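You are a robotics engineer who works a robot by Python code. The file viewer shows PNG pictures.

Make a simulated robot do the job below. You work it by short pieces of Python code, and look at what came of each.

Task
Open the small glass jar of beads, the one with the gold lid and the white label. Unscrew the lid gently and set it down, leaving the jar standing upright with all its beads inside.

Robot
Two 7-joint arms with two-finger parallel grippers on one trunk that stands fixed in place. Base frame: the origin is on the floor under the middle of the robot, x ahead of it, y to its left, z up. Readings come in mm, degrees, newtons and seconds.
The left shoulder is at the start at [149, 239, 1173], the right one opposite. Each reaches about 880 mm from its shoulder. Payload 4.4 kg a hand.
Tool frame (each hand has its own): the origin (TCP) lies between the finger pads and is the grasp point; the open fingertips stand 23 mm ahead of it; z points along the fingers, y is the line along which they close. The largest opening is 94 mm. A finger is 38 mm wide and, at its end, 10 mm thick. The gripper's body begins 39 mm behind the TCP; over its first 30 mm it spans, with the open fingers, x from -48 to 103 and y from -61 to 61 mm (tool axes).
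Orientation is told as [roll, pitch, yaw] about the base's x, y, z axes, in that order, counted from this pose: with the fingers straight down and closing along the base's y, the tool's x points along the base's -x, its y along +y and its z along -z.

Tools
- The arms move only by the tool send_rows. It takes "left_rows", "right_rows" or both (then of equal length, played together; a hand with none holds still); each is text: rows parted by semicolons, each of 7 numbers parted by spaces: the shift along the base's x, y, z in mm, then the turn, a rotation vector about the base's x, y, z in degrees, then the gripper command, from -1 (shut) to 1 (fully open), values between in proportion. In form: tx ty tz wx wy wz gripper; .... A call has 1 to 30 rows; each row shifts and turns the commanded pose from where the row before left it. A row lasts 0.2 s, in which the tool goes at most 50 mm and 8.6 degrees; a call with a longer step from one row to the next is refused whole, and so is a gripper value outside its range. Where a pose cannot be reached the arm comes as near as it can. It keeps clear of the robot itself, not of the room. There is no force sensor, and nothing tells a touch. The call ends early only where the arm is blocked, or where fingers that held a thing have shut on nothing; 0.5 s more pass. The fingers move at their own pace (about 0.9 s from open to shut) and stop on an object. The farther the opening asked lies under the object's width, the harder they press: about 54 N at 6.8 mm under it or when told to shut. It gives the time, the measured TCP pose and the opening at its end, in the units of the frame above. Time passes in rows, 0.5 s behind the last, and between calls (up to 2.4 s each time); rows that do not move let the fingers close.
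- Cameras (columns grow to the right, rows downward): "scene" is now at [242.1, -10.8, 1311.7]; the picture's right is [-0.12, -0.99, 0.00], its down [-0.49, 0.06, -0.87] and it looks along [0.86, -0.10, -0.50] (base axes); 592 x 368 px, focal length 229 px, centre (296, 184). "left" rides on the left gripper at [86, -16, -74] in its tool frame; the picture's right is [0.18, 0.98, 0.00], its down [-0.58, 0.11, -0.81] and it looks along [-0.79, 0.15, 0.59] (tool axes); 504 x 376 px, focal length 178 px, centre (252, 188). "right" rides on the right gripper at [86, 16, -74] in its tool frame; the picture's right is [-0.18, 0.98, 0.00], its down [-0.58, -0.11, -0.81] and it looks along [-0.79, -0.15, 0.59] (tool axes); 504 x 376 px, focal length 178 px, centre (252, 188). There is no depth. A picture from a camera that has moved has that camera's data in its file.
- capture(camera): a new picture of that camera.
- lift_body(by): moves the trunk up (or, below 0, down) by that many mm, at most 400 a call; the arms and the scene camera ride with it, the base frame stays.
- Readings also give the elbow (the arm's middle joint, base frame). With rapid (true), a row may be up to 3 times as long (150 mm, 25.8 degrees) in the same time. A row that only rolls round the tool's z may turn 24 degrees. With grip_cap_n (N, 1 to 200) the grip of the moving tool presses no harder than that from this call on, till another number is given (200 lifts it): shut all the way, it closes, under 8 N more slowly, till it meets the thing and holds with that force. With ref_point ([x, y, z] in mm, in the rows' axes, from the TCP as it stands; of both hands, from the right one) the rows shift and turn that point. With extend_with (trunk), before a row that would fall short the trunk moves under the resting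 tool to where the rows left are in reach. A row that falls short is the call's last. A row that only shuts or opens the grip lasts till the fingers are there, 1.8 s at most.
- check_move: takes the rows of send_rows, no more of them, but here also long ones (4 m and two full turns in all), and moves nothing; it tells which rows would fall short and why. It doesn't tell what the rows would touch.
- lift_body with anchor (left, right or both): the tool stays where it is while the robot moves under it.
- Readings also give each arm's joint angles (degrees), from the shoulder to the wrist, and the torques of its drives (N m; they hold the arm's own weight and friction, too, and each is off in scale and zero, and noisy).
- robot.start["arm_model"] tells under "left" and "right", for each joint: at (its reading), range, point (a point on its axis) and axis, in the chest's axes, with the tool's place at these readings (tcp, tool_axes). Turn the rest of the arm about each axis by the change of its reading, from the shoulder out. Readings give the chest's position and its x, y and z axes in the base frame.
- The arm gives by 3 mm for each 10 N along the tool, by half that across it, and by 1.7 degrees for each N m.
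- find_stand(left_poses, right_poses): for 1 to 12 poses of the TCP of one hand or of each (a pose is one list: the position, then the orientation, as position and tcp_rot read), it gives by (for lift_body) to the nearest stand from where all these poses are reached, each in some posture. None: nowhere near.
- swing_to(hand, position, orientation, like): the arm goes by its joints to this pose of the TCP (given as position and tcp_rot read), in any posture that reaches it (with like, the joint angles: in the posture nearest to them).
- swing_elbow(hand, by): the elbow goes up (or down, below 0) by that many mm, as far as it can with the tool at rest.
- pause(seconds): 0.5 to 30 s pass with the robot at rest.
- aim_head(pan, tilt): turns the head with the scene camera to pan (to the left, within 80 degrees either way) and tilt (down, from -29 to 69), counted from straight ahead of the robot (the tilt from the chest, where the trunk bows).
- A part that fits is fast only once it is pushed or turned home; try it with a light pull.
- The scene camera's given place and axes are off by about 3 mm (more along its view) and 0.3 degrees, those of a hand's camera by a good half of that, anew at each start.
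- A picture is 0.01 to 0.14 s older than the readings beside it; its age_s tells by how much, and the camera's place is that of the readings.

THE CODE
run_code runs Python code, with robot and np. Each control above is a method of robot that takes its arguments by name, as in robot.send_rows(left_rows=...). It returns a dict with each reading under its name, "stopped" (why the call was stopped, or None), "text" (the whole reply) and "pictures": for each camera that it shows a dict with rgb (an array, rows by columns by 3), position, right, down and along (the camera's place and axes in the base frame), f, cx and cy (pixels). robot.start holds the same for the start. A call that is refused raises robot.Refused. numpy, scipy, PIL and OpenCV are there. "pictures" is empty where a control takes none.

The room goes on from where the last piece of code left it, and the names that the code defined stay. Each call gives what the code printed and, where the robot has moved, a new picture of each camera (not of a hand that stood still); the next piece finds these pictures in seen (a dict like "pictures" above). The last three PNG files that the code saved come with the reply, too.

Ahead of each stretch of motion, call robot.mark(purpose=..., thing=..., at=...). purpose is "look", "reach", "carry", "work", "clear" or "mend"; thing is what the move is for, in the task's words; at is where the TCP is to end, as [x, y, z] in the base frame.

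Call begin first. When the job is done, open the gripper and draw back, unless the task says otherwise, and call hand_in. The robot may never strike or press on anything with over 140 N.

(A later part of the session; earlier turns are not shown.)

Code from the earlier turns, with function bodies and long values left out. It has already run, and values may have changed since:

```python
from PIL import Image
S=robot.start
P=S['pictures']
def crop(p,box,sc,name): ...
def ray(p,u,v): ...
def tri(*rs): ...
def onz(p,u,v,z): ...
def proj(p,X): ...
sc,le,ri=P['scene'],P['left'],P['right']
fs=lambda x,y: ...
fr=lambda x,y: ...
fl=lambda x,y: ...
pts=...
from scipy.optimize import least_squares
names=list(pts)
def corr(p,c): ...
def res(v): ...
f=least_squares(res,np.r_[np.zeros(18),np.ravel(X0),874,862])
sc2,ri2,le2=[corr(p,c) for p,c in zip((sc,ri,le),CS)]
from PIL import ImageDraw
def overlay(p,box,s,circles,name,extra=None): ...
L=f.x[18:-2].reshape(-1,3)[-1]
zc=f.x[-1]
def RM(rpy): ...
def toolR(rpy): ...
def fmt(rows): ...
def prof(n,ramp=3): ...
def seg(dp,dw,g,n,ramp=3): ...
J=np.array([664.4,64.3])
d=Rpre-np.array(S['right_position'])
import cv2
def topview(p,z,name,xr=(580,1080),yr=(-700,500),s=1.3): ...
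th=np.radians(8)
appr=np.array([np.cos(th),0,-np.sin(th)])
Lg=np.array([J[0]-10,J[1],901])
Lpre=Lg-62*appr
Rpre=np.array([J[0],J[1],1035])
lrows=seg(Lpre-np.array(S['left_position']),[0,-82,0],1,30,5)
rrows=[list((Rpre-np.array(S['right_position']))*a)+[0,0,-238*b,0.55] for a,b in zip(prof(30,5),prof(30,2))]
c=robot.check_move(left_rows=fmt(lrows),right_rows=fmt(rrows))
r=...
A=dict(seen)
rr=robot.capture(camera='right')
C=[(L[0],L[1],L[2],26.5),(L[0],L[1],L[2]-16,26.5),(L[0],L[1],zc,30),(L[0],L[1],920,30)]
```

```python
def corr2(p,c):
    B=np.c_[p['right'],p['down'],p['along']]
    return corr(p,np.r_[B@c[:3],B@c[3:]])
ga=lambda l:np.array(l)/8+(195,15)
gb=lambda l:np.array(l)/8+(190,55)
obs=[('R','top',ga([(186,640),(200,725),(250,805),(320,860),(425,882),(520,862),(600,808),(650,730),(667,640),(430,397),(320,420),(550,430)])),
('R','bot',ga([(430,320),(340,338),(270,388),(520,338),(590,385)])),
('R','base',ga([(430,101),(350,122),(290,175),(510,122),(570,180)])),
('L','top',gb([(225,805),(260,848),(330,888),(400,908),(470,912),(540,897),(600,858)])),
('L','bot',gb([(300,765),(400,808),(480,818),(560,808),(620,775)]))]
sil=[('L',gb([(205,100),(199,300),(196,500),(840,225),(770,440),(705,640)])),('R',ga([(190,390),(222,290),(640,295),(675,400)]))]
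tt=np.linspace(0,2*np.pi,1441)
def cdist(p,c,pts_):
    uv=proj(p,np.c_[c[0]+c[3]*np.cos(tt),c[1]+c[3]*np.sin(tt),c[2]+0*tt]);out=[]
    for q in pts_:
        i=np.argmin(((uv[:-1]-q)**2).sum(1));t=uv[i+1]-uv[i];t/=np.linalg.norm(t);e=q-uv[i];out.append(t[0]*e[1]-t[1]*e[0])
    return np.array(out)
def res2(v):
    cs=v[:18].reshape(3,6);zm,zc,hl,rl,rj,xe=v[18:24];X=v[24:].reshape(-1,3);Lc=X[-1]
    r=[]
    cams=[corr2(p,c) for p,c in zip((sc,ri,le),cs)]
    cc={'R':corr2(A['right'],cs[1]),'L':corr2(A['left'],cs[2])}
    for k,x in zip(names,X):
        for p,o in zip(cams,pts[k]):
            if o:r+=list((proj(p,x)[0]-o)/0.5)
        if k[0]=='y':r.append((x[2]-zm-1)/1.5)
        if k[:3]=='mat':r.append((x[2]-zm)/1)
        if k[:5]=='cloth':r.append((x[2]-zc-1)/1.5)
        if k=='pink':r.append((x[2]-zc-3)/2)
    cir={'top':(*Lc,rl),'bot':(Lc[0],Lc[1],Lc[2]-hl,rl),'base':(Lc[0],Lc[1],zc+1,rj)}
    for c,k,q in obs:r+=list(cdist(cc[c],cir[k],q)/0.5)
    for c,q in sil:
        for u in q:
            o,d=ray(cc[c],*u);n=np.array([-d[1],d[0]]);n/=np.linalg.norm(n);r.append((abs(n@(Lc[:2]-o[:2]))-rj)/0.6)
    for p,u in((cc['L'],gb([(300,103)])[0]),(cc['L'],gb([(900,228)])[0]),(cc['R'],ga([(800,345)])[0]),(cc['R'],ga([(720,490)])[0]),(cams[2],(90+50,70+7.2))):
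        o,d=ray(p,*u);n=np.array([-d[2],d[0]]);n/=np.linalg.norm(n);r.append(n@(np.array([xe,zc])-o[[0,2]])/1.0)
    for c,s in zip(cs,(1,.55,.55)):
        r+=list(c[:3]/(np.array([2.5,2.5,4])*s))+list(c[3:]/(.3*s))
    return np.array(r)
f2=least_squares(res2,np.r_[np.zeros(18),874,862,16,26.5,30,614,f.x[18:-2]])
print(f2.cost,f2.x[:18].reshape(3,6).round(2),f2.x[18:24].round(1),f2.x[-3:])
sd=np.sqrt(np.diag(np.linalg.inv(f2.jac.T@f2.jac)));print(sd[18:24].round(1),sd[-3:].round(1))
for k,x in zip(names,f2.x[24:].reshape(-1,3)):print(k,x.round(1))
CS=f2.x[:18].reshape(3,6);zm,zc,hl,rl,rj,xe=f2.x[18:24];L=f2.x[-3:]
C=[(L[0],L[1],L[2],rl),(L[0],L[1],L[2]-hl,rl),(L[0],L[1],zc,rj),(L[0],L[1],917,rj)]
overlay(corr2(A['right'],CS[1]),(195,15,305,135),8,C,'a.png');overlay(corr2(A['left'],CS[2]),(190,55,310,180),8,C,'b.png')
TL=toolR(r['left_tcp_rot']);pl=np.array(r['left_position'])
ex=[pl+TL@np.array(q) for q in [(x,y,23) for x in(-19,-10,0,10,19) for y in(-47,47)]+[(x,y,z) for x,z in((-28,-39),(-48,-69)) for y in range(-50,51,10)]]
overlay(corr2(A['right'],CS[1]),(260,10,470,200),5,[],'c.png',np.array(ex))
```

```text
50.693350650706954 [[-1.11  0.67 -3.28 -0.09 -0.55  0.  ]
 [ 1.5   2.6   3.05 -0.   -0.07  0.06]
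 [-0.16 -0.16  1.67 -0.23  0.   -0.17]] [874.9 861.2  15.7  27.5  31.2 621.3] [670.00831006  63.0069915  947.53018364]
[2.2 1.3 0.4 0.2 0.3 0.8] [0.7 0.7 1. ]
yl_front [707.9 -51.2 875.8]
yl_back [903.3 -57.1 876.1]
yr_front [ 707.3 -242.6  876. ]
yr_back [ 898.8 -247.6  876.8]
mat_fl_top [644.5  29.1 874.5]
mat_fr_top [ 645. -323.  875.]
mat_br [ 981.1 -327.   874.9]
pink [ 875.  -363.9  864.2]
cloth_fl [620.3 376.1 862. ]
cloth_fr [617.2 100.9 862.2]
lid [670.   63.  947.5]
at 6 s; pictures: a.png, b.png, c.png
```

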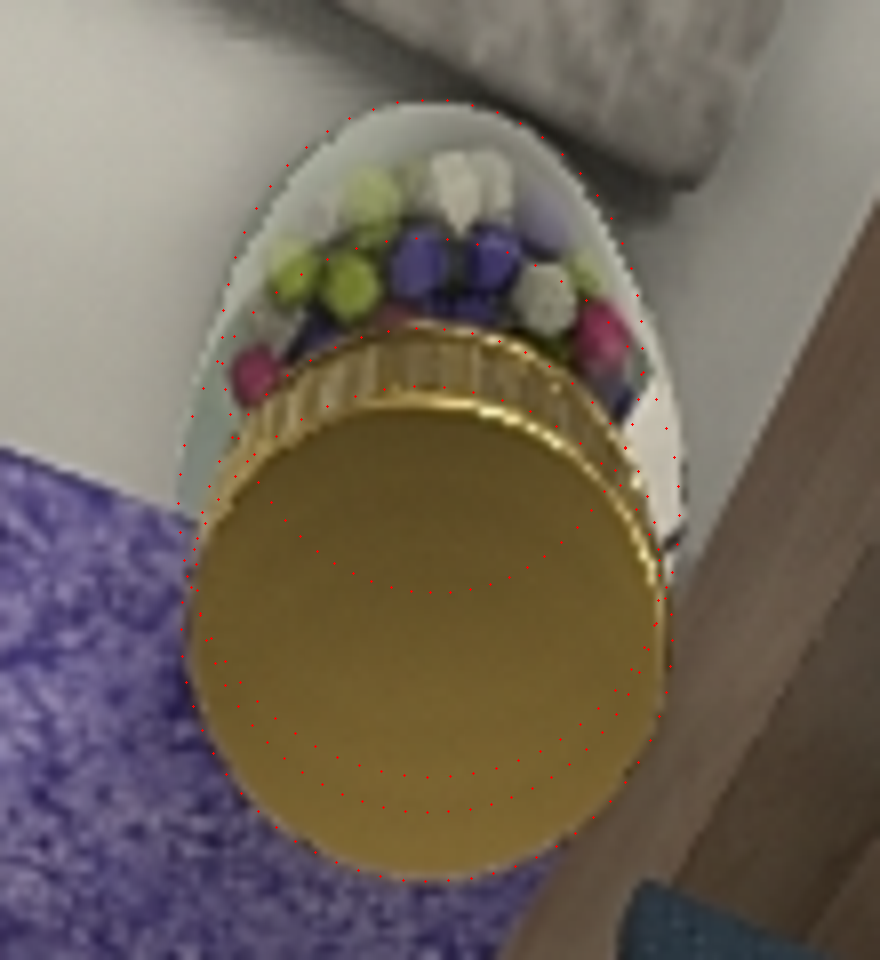

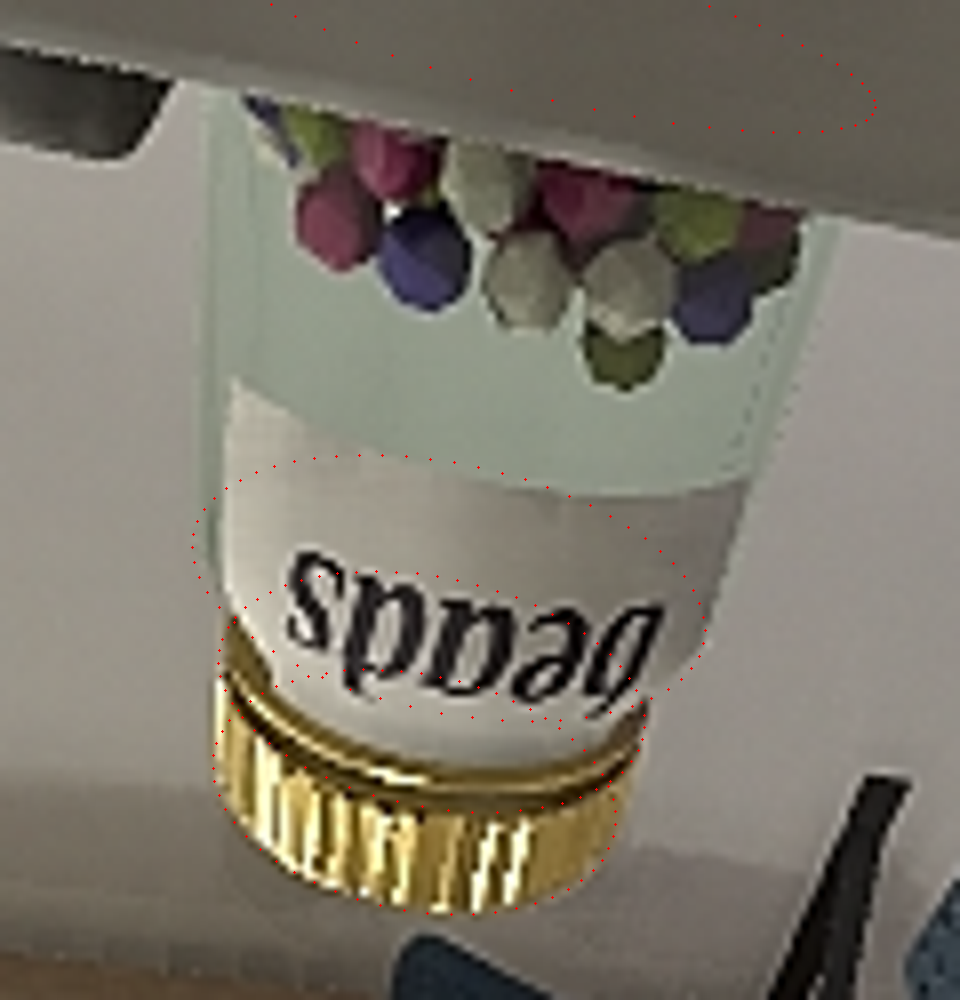

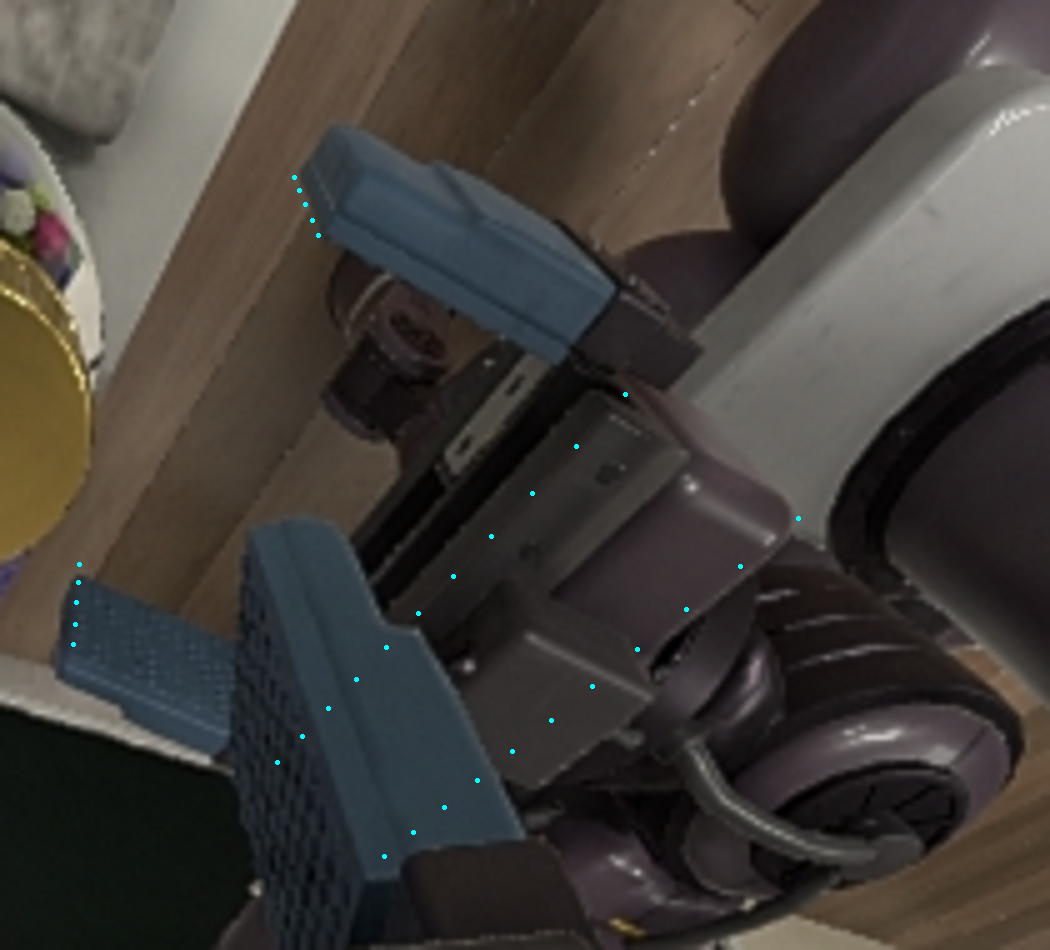

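```python
def tips(rd,h):
    T=toolR(rd[h+'_tcp_rot']);p=np.array(rd[h+'_position']);g=rd[h+'_finger_gap']/2
    return np.array([p+T@np.array((x,y,z)) for x,z in((19,23),(0,23),(-19,23),(19,0),(19,-23)) for y in(-g,g)])
overlay(A['right'],(110,100,410,280),5,[],'a.png',tips(r,'right'))
overlay(A['left'],(90,100,390,280),5,[],'b.png',tips(r,'left'))
overlay(A['right'],(260,20,400,180),7,[],'c.png',tips(r,'left'))
for rd,pp in((S,P),(r,A)):
    for h in('left','right'):
        T=toolR(rd[h+'_tcp_rot']);print(h,(T.T@(pp[h]['position']-rd[h+'_position'])).round(1),(T.T@pp[h]['along']).round(4),(T.T@pp[h]['right']).round(4))
```

```text
left [ 86.4 -15.9 -76.1] [-0.7929  0.1486  0.5909] [1.845e-01 9.828e-01 5.000e-04]
right [ 85.7  15.8 -73.4] [-0.7928 -0.1457  0.5918] [-0.1826  0.9832 -0.0025]
left [ 85.8 -15.  -74.3] [-0.7925  0.149   0.5914] [ 0.1842  0.9829 -0.001 ]
right [ 87.3  15.3 -74.7] [-0.7911 -0.1493  0.5931] [-1.848e-01  9.828e-01  8.000e-04]
at 6 s; pictures: a.png, b.png, c.png
```

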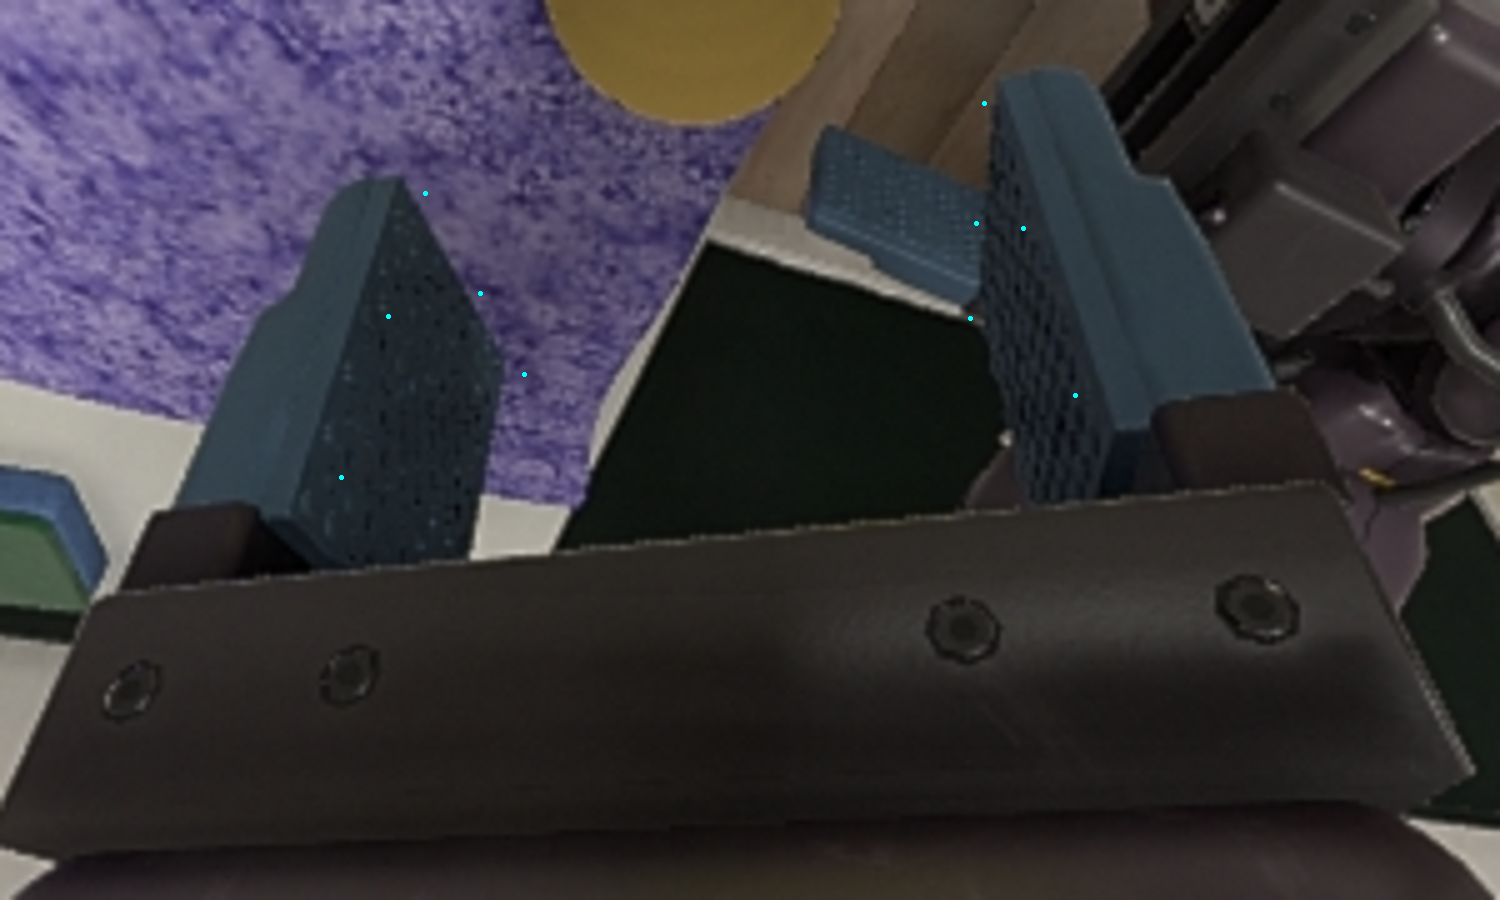

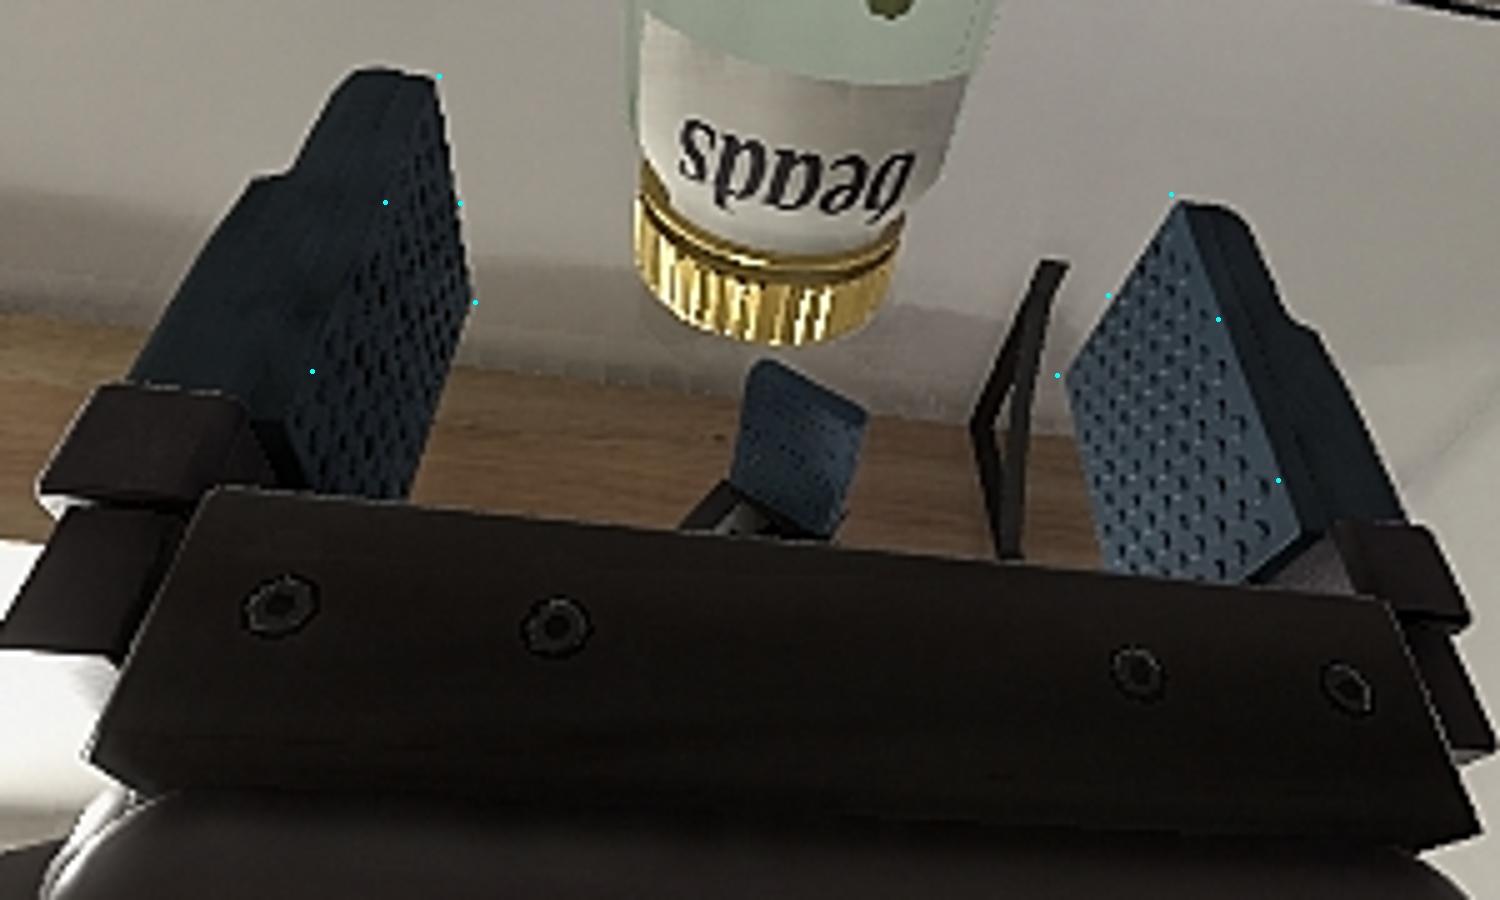

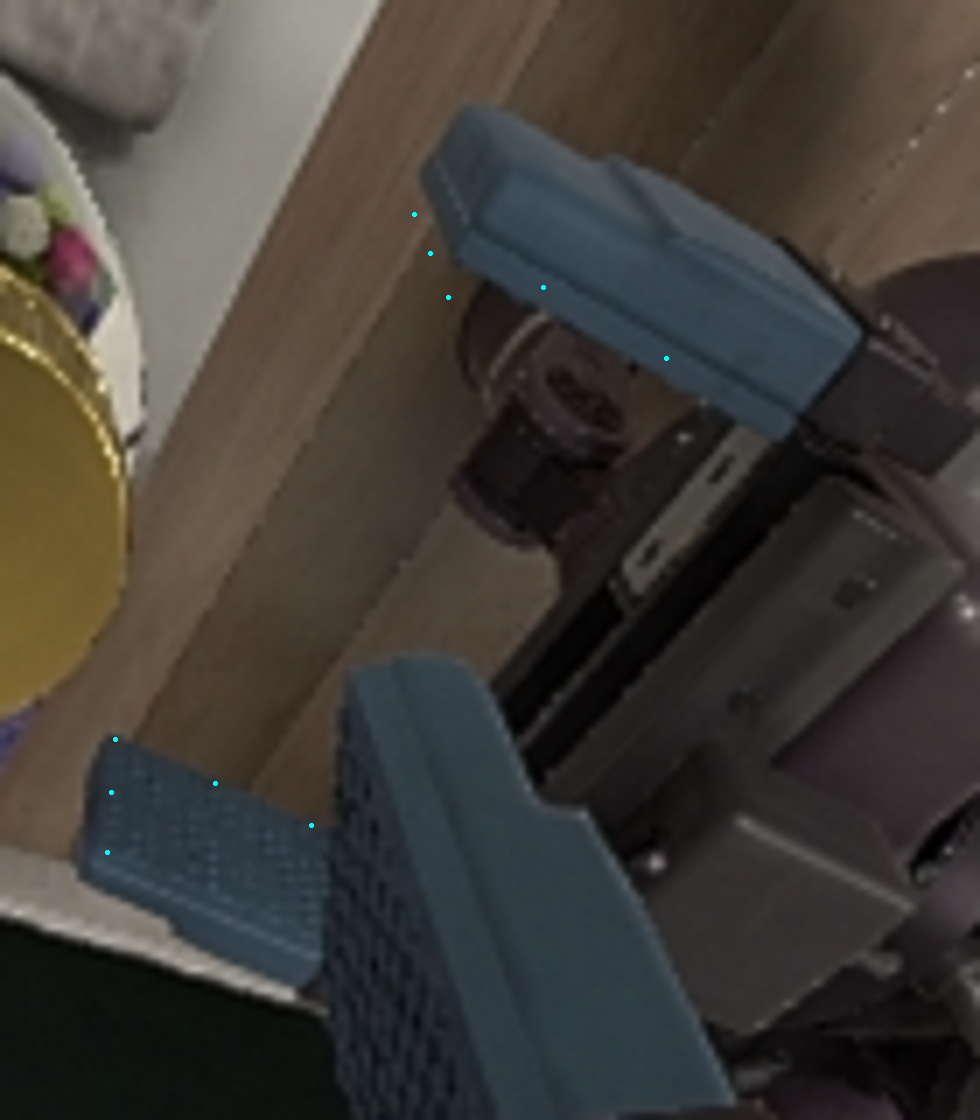

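```python
overlay(P['right'],(110,100,410,280),5,[],'a.png',tips(S,'right'))
overlay(P['left'],(90,100,390,280),5,[],'b.png',tips(S,'left'))
print(rr['pictures']['right']['position'])
print(np.round(f2.fun,1))
```

```text
[ 699.6  -17.2 1108.3]
[-0.5 -0.5 -0.4 -0.1  0.  -0.3 -0.1  0.  -0.1 -0.1 -0.4  0.1  0.2  0.1
 -0.3  0.1 -0.3  0.1  0.  -0.3 -0.1 -1.  -0.7  0.4  0.1  0.6 -0.7  0.1
 -0.  -0.2 -0.7  0.5 -0.4  0.2  0.3  0.2  0.3  0.  -0.1 -0.5  0.  -0.4
 -0.1 -0.   0.4 -0.   0.4  0.  -0.5  0.6 -0.8  0.7 -0.1  0.2 -0.7  0.4
 -0.6  0.   1.4  0.3 -0.2  0.6 -1.1 -0.1  0.3  1.   0.1 -0.6 -0.7 -1.
 -1.3 -2.5 -2.3 -1.7  2.1  1.7  0.5  2.7  2.6  0.3 -0.4 -1.8 -0.3 -2.8
  0.3  0.2  0.4  0.4  0.6  1.2  0.7 -0.2 -1.4 -1.4 -1.  -0.1  0.4  0.3
 -0.4  0.3  0.1 -0.   1.8  0.9  0.4  2.6  0.4  0.4  0.2 -1.   1.  -0.4
  0.3 -0.8 -0.3 -1.8  0.   1.1  1.9  1.4 -0.  -0.4  0.4 -0.1 -0.1  0.8
 -1.4  0.  -1. ]
at 6 s; pictures: a.png, b.png
```

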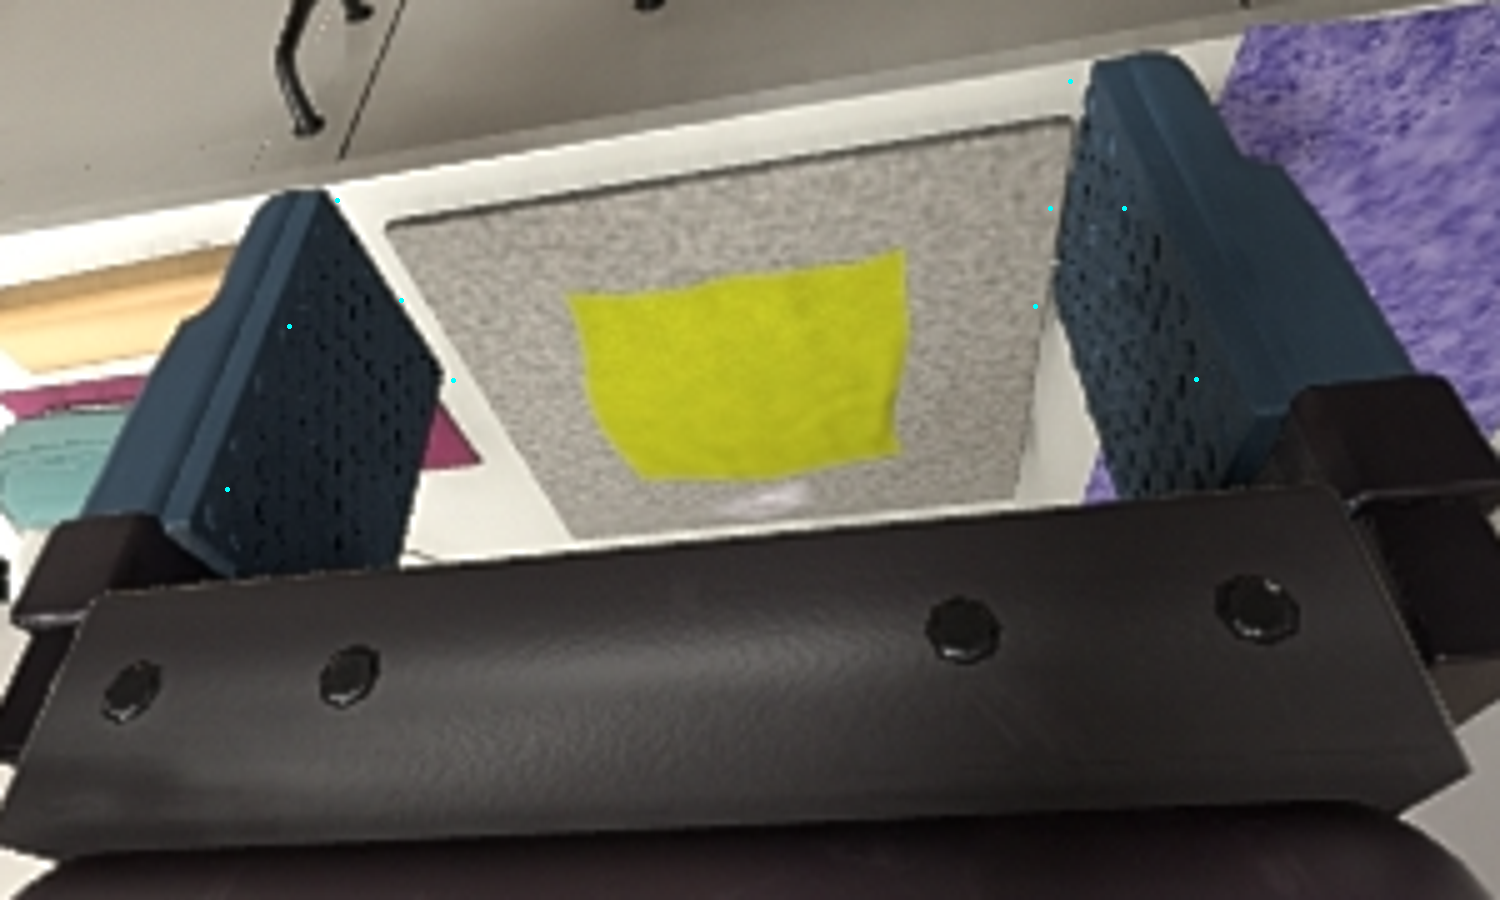

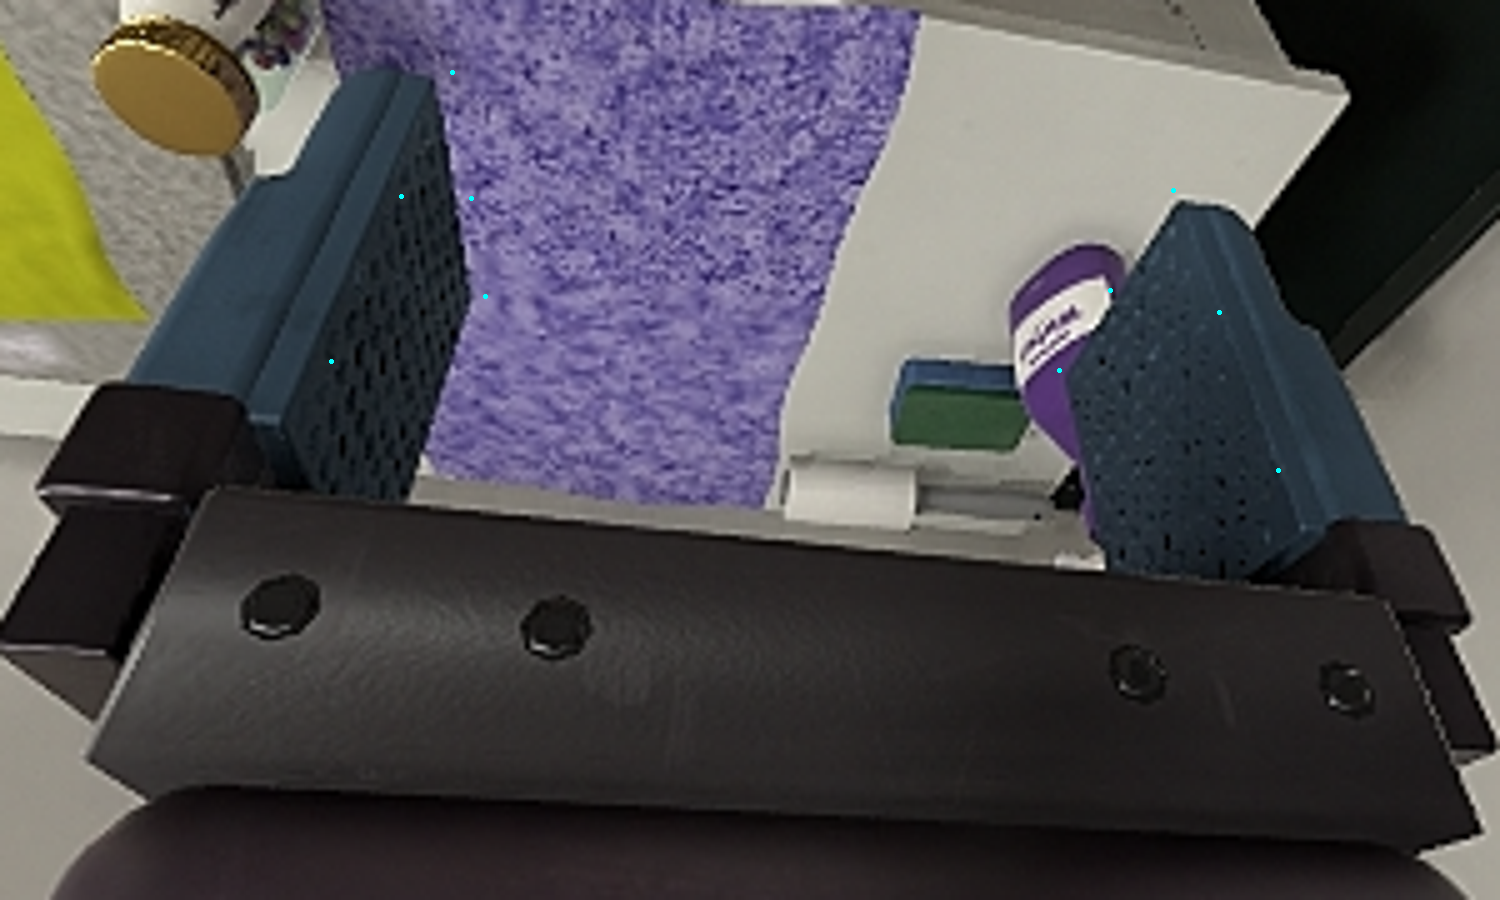

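```python
def nomcam(s):
    al=np.array([-0.7925,-s*0.1485,0.5915]);rt=np.array([-s*0.1843,0.9829,0]);return dict(position=np.array([86.2,s*15.7,-74.4]),along=al,right=rt,down=np.cross(al,rt),f=178.3,cx=252,cy=188)
NR,NL=nomcam(1),nomcam(-1)
qa=lambda x,y:np.array([110+x/5,100+y/5]);qb=lambda x,y:np.array([90+x/5,100+y/5]);qc=lambda x,y:np.array([260+x/7,20+y/7])
fo=[(1,1,-47,qa(328,190)),(1,-1,-47,qa(443,373)),(1,1,47,qa(1093,63)),(1,-1,47,qa(1053,293)),
(1,1,-36.5,qa(402,177)),(1,-1,-36.5,qa(505,362)),(1,1,36.5,qa(999,78)),(1,-1,36.5,qa(978,302)),
(2,1,-47,qb(434,78)),(2,-1,-47,qb(472,302)),(2,1,47,qb(1178,200)),(2,-1,47,qb(1064,378))]
xo=[(1,-47,qc(420,172)),(-1,-47,qc(453,260)),(1,47,qc(105,733)),(-1,47,qc(98,848))]
def res3(v):
    dg=v[0];nz=v[1:25].reshape(4,6);dl=v[25:28];v=v[28:]
    cs=v[:18].reshape(3,6);zm,zc,hl,rl,rj,xe=v[18:24];X=v[24:].reshape(-1,3);Lc=X[-1]
    r_=[dg/0.7]+list((nz/[.7,.7,.7,.1,.1,.1]).ravel())+list(dl/.7)
    cams=[corr2(sc,cs[0]),corr2(ri,cs[1]+nz[0]),corr2(le,cs[2]+nz[1])]
    cc={'R':corr2(A['right'],cs[1]+nz[2]),'L':corr2(A['left'],cs[2]+nz[3])}
    nn={1:corr2(NR,cs[1]),2:corr2(NL,cs[2])}
    for i,sx,y,q in fo:r_+=list((proj(nn[i],[19*sx,y+np.sign(y)*dg,23])[0]-q)/0.7)
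    for sx,y,q in xo:r_+=list((proj(cc['R'],pl+dl+TL@[19*sx,y+np.sign(y)*dg,23])[0]-q)/0.8)
    for k,x in zip(names,X):
        for p,o in zip(cams,pts[k]):
            if o:r_+=list((proj(p,x)[0]-o)/0.5)
        if k[0]=='y':r_.append((x[2]-zm-1)/1.5)
        if k[:3]=='mat':r_.append((x[2]-zm)/1)
        if k[:5]=='cloth':r_.append((x[2]-zc-1)/1.5)
        if k=='pink':r_.append((x[2]-zc-3)/2)
    cir={'top':(*Lc,rl),'bot':(Lc[0],Lc[1],Lc[2]-hl,rl),'base':(Lc[0],Lc[1],zc+3,rj-1)}
    for c,k,q in obs:r_+=list(cdist(cc[c],cir[k],q)/(1.5 if k=='base' else .6))
    for c,q in sil:
        for u in q:
            o,d=ray(cc[c],*u);n=np.array([-d[1],d[0]]);n/=np.linalg.norm(n);r_.append((abs(n@(Lc[:2]-o[:2]))-rj)/0.6)
    for p,u in((cc['L'],gb([(300,103)])[0]),(cc['L'],gb([(900,228)])[0]),(cc['R'],ga([(800,345)])[0]),(cc['R'],ga([(720,490)])[0]),(cams[2],(90+50,70+7.2))):
        o,d=ray(p,*u);n=np.array([-d[2],d[0]]);n/=np.linalg.norm(n);r_.append(n@(np.array([xe,zc-1])-o[[0,2]])/1.5)
    for c,s in zip(cs,(1,.55,.55)):
        r_+=list(c[:3]/(np.array([2.5,2.5,4])*s))+list(c[3:]/(.3*s))
    return np.array(r_)
f3=least_squares(res3,np.r_[np.zeros(28),f2.x]);x3=f3.x[28:]
print(f3.cost,f3.x[:28].round(2),x3[:18].reshape(3,6).round(2),x3[18:24].round(1),x3[-3:])
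sd=np.sqrt(np.diag(np.linalg.inv(f3.jac.T@f3.jac)))[28:];print(sd[18:24].round(1),sd[-3:].round(1))
for k,x in zip(names,x3[24:].reshape(-1,3)):print(k,x.round(1))
CS=x3[:18].reshape(3,6);zm,zc,hl,rl,rj,xe=x3[18:24];L=x3[-3:]
cR=corr2(A['right'],CS[1]+f3.x[13:19]);cS=corr2(A['scene'],CS[0])
# left gripper top-side geometry in its tool frame
nL=corr2(NL,CS[2]);nR=corr2(NR,CS[1])
o1,d1=ray(nL,*qb(213,488));o2,d2=ray(nL,*qb(1385,597));m=np.array([1,-1,1])
print('rail front corner',tri((o1,d1),(o2*m,d2*m)))
o1,d1=ray(nL,*qb(88,760));o2,d2=ray(nL,*qb(1482,830));print('rail rear corner',tri((o1,d1),(o2*m,d2*m)))
for nm,q in (('box front',qc(738,815)),('box rear',qc(915,905)),('rail',qc(830,475))):
    o,d=ray(cR,*q);o=TL.T@(o-pl);d=TL.T@d
    print(nm,[(o+d*(x-o[0])/d[0]).round(1) for x in(-22,-30,-48)])
```

```text
35.68795810490433 [ 1.22 -0.28  0.07  0.03 -0.   -0.07 -0.01 -0.21  0.5   0.41 -0.08  0.01
 -0.03  0.63  0.43  0.58 -0.07  0.05  0.02 -0.53 -0.42 -0.4   0.02 -0.03
 -0.02  0.3   0.49  0.24] [[-0.48  0.59 -5.   -0.12 -0.5   0.  ]
 [ 0.26  0.42  2.78 -0.16 -0.04  0.03]
 [ 0.33 -0.2  -0.45 -0.15  0.05 -0.09]] [873.  859.6  15.9  27.4  31.7 621.3] [670.49927405  62.71960521 946.8460428 ]
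[2.1 1.2 0.5 0.2 0.2 1.1] [0.5 0.5 0.8]
yl_front [708.7 -52.6 873.9]
yl_back [905.3 -58.6 874.2]
yr_front [ 708.1 -245.   874.1]
yr_back [ 900.8 -250.1  874.9]
mat_fl_top [644.9  28.  872.6]
mat_fr_top [ 645.4 -325.8  873. ]
mat_br [ 983.5 -329.9  872.9]
pink [ 876.4 -366.8  862.6]
cloth_fl [620.7 377.3 860.3]
cloth_fr [617.2 100.5 860.7]
lid [670.5  62.7 946.8]
rail front corner (array([ 25.4, -47.9, -39.2]), [0.1, 0.1])
rail rear corner (array([ 25.8, -47.5, -58.7]), [0.0, 0.0])
box front [array([-22. ,  -4.5, -66. ]), array([-30. ,  -7.6, -60. ]), array([-48. , -14.6, -46.3])]
box rear [array([ -22. ,   -3.8, -104.9]), array([-30. ,  -7. , -97.2]), array([-48. , -14. , -79.8])]
rail [array([-22. , -47.7, -35.5]), array([-30. , -49. , -30.7]), array([-48. , -51.9, -20. ])]
at 6 s; pictures: none, as the robot has not moved
```

```python
J=np.array([670.4,62.8])
Lnow=np.array([592.3,63.9,908.9]);Rnow=np.array([665.6,64.5,1034.0])
Lg=np.array([J[0]-12.5,J[1],899.]);R1=np.array([J[0],J[1],982.])
lrows=seg(Lg-Lnow,[0,0,0],1,9,3)+[[0,0,0,0,0,0,-1]]*6
rrows=seg(R1-Rnow,[0,0,-32],0.41,15,4)
robot.mark(purpose='reach',thing='small glass jar of beads',at=[float(x) for x in Lg])
r=robot.send_rows(left_rows=fmt(lrows),right_rows=fmt(rrows),grip_cap_n=45);print(r['text'])
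```

```text
time: 9.7
left_position: [658.4, 63.7, 897.6]
left_tcp_rot: [-0.1, -81.9, 0.0]
left_finger_gap: 63.3
left_joint angles: [66.5, 41.1, -75.6, 110.1, -26.0, -82.9, 97.2]
left_joint torques: [21.73, 7.35, 9.59, 4.45, -1.01, -0.31, -0.14]
left_elbow: [435.2, 399.1, 988.5]
right_position: [670.3, 62.2, 982.7]
right_tcp_rot: [0.0, -0.2, 90.0]
right_finger_gap: 66.1
right_joint angles: [106.6, 29.3, -83.2, 77.9, -85.3, 81.2, 160.5]
right_joint torques: [27.68, 7.31, 10.31, -1.03, -0.04, 0.02, 0.06]
right_elbow: [526.1, -248.4, 1191.7]
left joints allow a turn about the tool's z of: [330.0, -140.0]
right joints allow a turn about the tool's z of: [10.0, -330.0]
trunk travel left (down, up): [-176.0, 213.0]
chest position: [104.6, 0.6, 1168.1]
chest axes: [[0.9581, 0.0, -0.2863], [0.0, 1.0, 0.0], [0.2863, 0.0, 0.9581]]
head pan, tilt: [-6.8, 29.7]
at 10 s; pictures: scene, right, left
```

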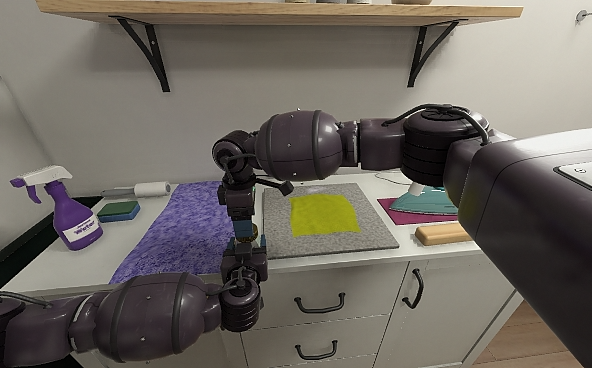

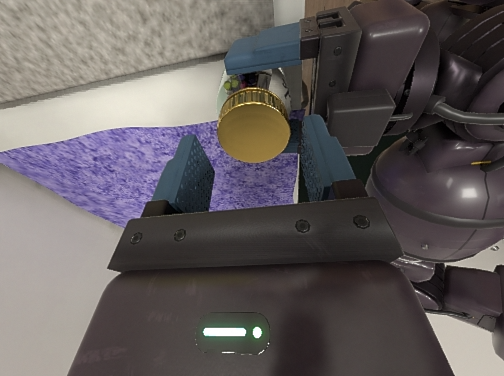

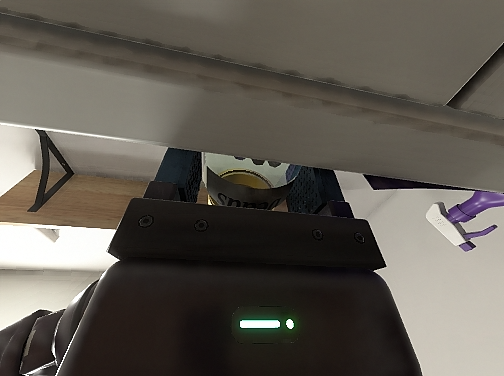

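```python
B=dict(seen)
def toolcam(p):
    q=dict(nR);q['rgb']=p['rgb'];return q
tc=toolcam(B['right'])
overlay(tc,(200,10,400,180),6,[(0,0,35.4,27.4),(0,0,51.3,27.4)],'a.png')
overlay(tc,(205,75,305,175),10,[(0,0,35.4,27.4),(0,0,51.3,27.4)],'b.png')
```

```text
at 10 s; pictures: a.png, b.png
```

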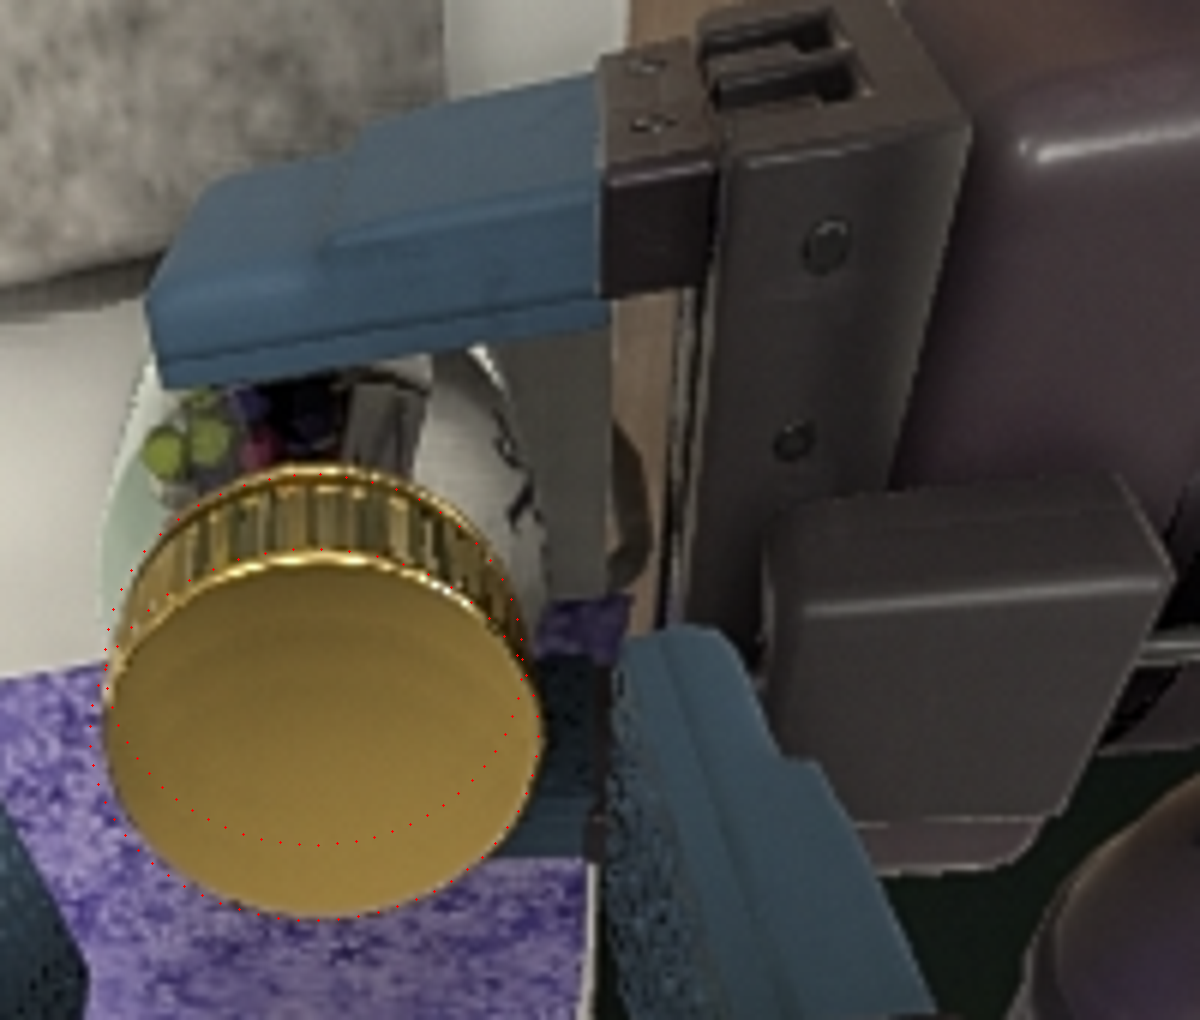

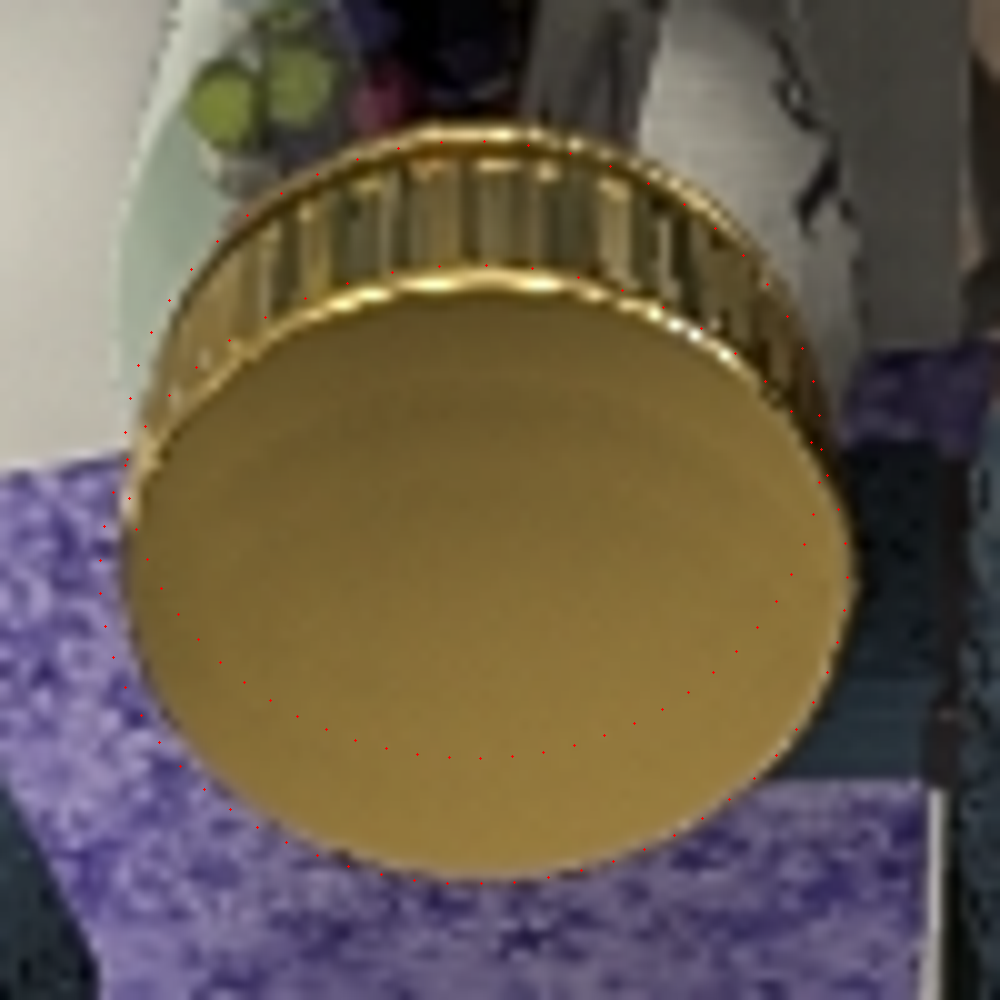

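```python
robot.mark(purpose='reach',thing='gold lid',at=[669.7,62.6,955.3])
r=robot.send_rows(right_rows=fmt(seg([-0.7,0,-27],[0,0,0],0.41,5,2)+[[0,0,0,0,0,0,-1]]),grip_cap_n=45)
def show(r):
    print(r['stopped'],r['time'])
    for h in('left','right'):print(h,r[h+'_position'],r[h+'_tcp_rot'],r[h+'_finger_gap'],r[h+'_joint angles'],r[h+'_joint torques'])
show(r);G=r['pictures'];print(G.keys())
if r['stopped'] is None and 50<r['right_finger_gap']<58:
    robot.mark(purpose='work',thing='gold lid',at=[669.7,62.6,958.5])
    r=robot.send_rows(right_rows=fmt(seg([0,0,0.9],[0,0,90],-1,14,3)));show(r)
if 'right' in G: crop(G['right'],(170,20,400,220),5,'a.png')
crop(r['pictures']['right'],(170,20,400,220),5,'b.png')
crop(robot.capture(camera='left')['pictures']['left'],(170,130,340,230),6,'c.png')
```

```text
None 12.5
left [658.4, 63.7, 897.6] [0.0, -81.9, -0.1] 63.3 [66.5, 41.0, -75.6, 110.1, -26.0, -82.9, 97.1] [22.01, 7.37, 9.51, 4.2, -1.02, -0.22, -0.11]
right [669.9, 62.9, 955.7] [0.0, -0.2, 90.1] 52.5 [104.6, 28.4, -84.4, 77.4, -86.9, 79.3, 160.4] [26.95, 7.25, 10.19, -1.03, -0.08, 0.02, -0.08]
dict_keys([])
None 15.6
left [656.5, 62.0, 898.6] [1.8, -82.3, -1.8] 63.3 [66.5, 41.0, -75.8, 110.2, -26.2, -83.1, 96.9] [21.94, 8.71, 10.09, 3.51, -1.08, -0.49, 0.06]
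right [669.0, 62.7, 956.3] [-0.3, 0.1, -180.0] 52.5 [103.7, 28.4, -82.8, 77.5, -88.2, 80.3, 70.6] [25.41, 7.48, 9.07, 0.16, 0.05, 0.43, -0.14]
Traceback (most recent call last):
  File "code15", line 12, in <module>
    crop(r['pictures']['right'],(170,20,400,220),5,'b.png')
         ~~~~~~~~~~~~~^^^^^^^^^
KeyError: 'right'
at 16 s; pictures: scene, right
```

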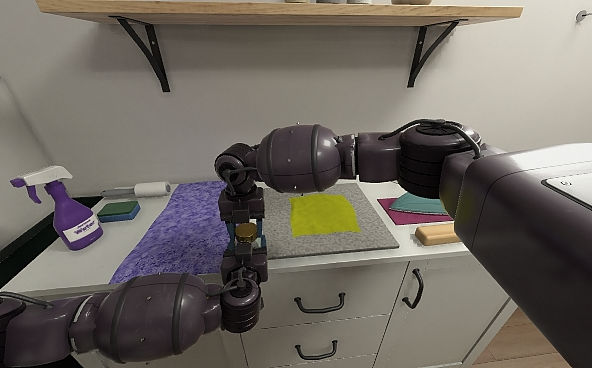

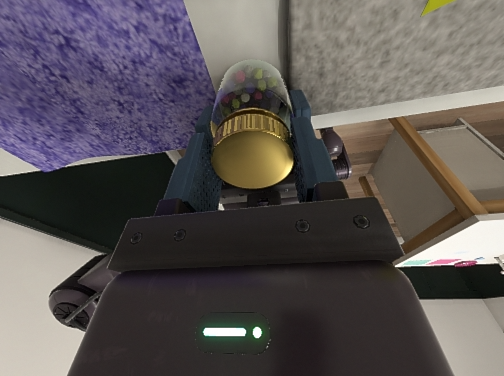

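```python
C1=dict(seen)
crop(C1['right'],(170,40,340,220),5,'a.png')
cl=robot.capture(camera='left')['pictures']['left']
crop(B['left'],(170,130,340,230),6,'b.png')
crop(cl,(170,130,340,230),6,'c.png')
```

```text
at 16 s; pictures: a.png, b.png, c.png
```

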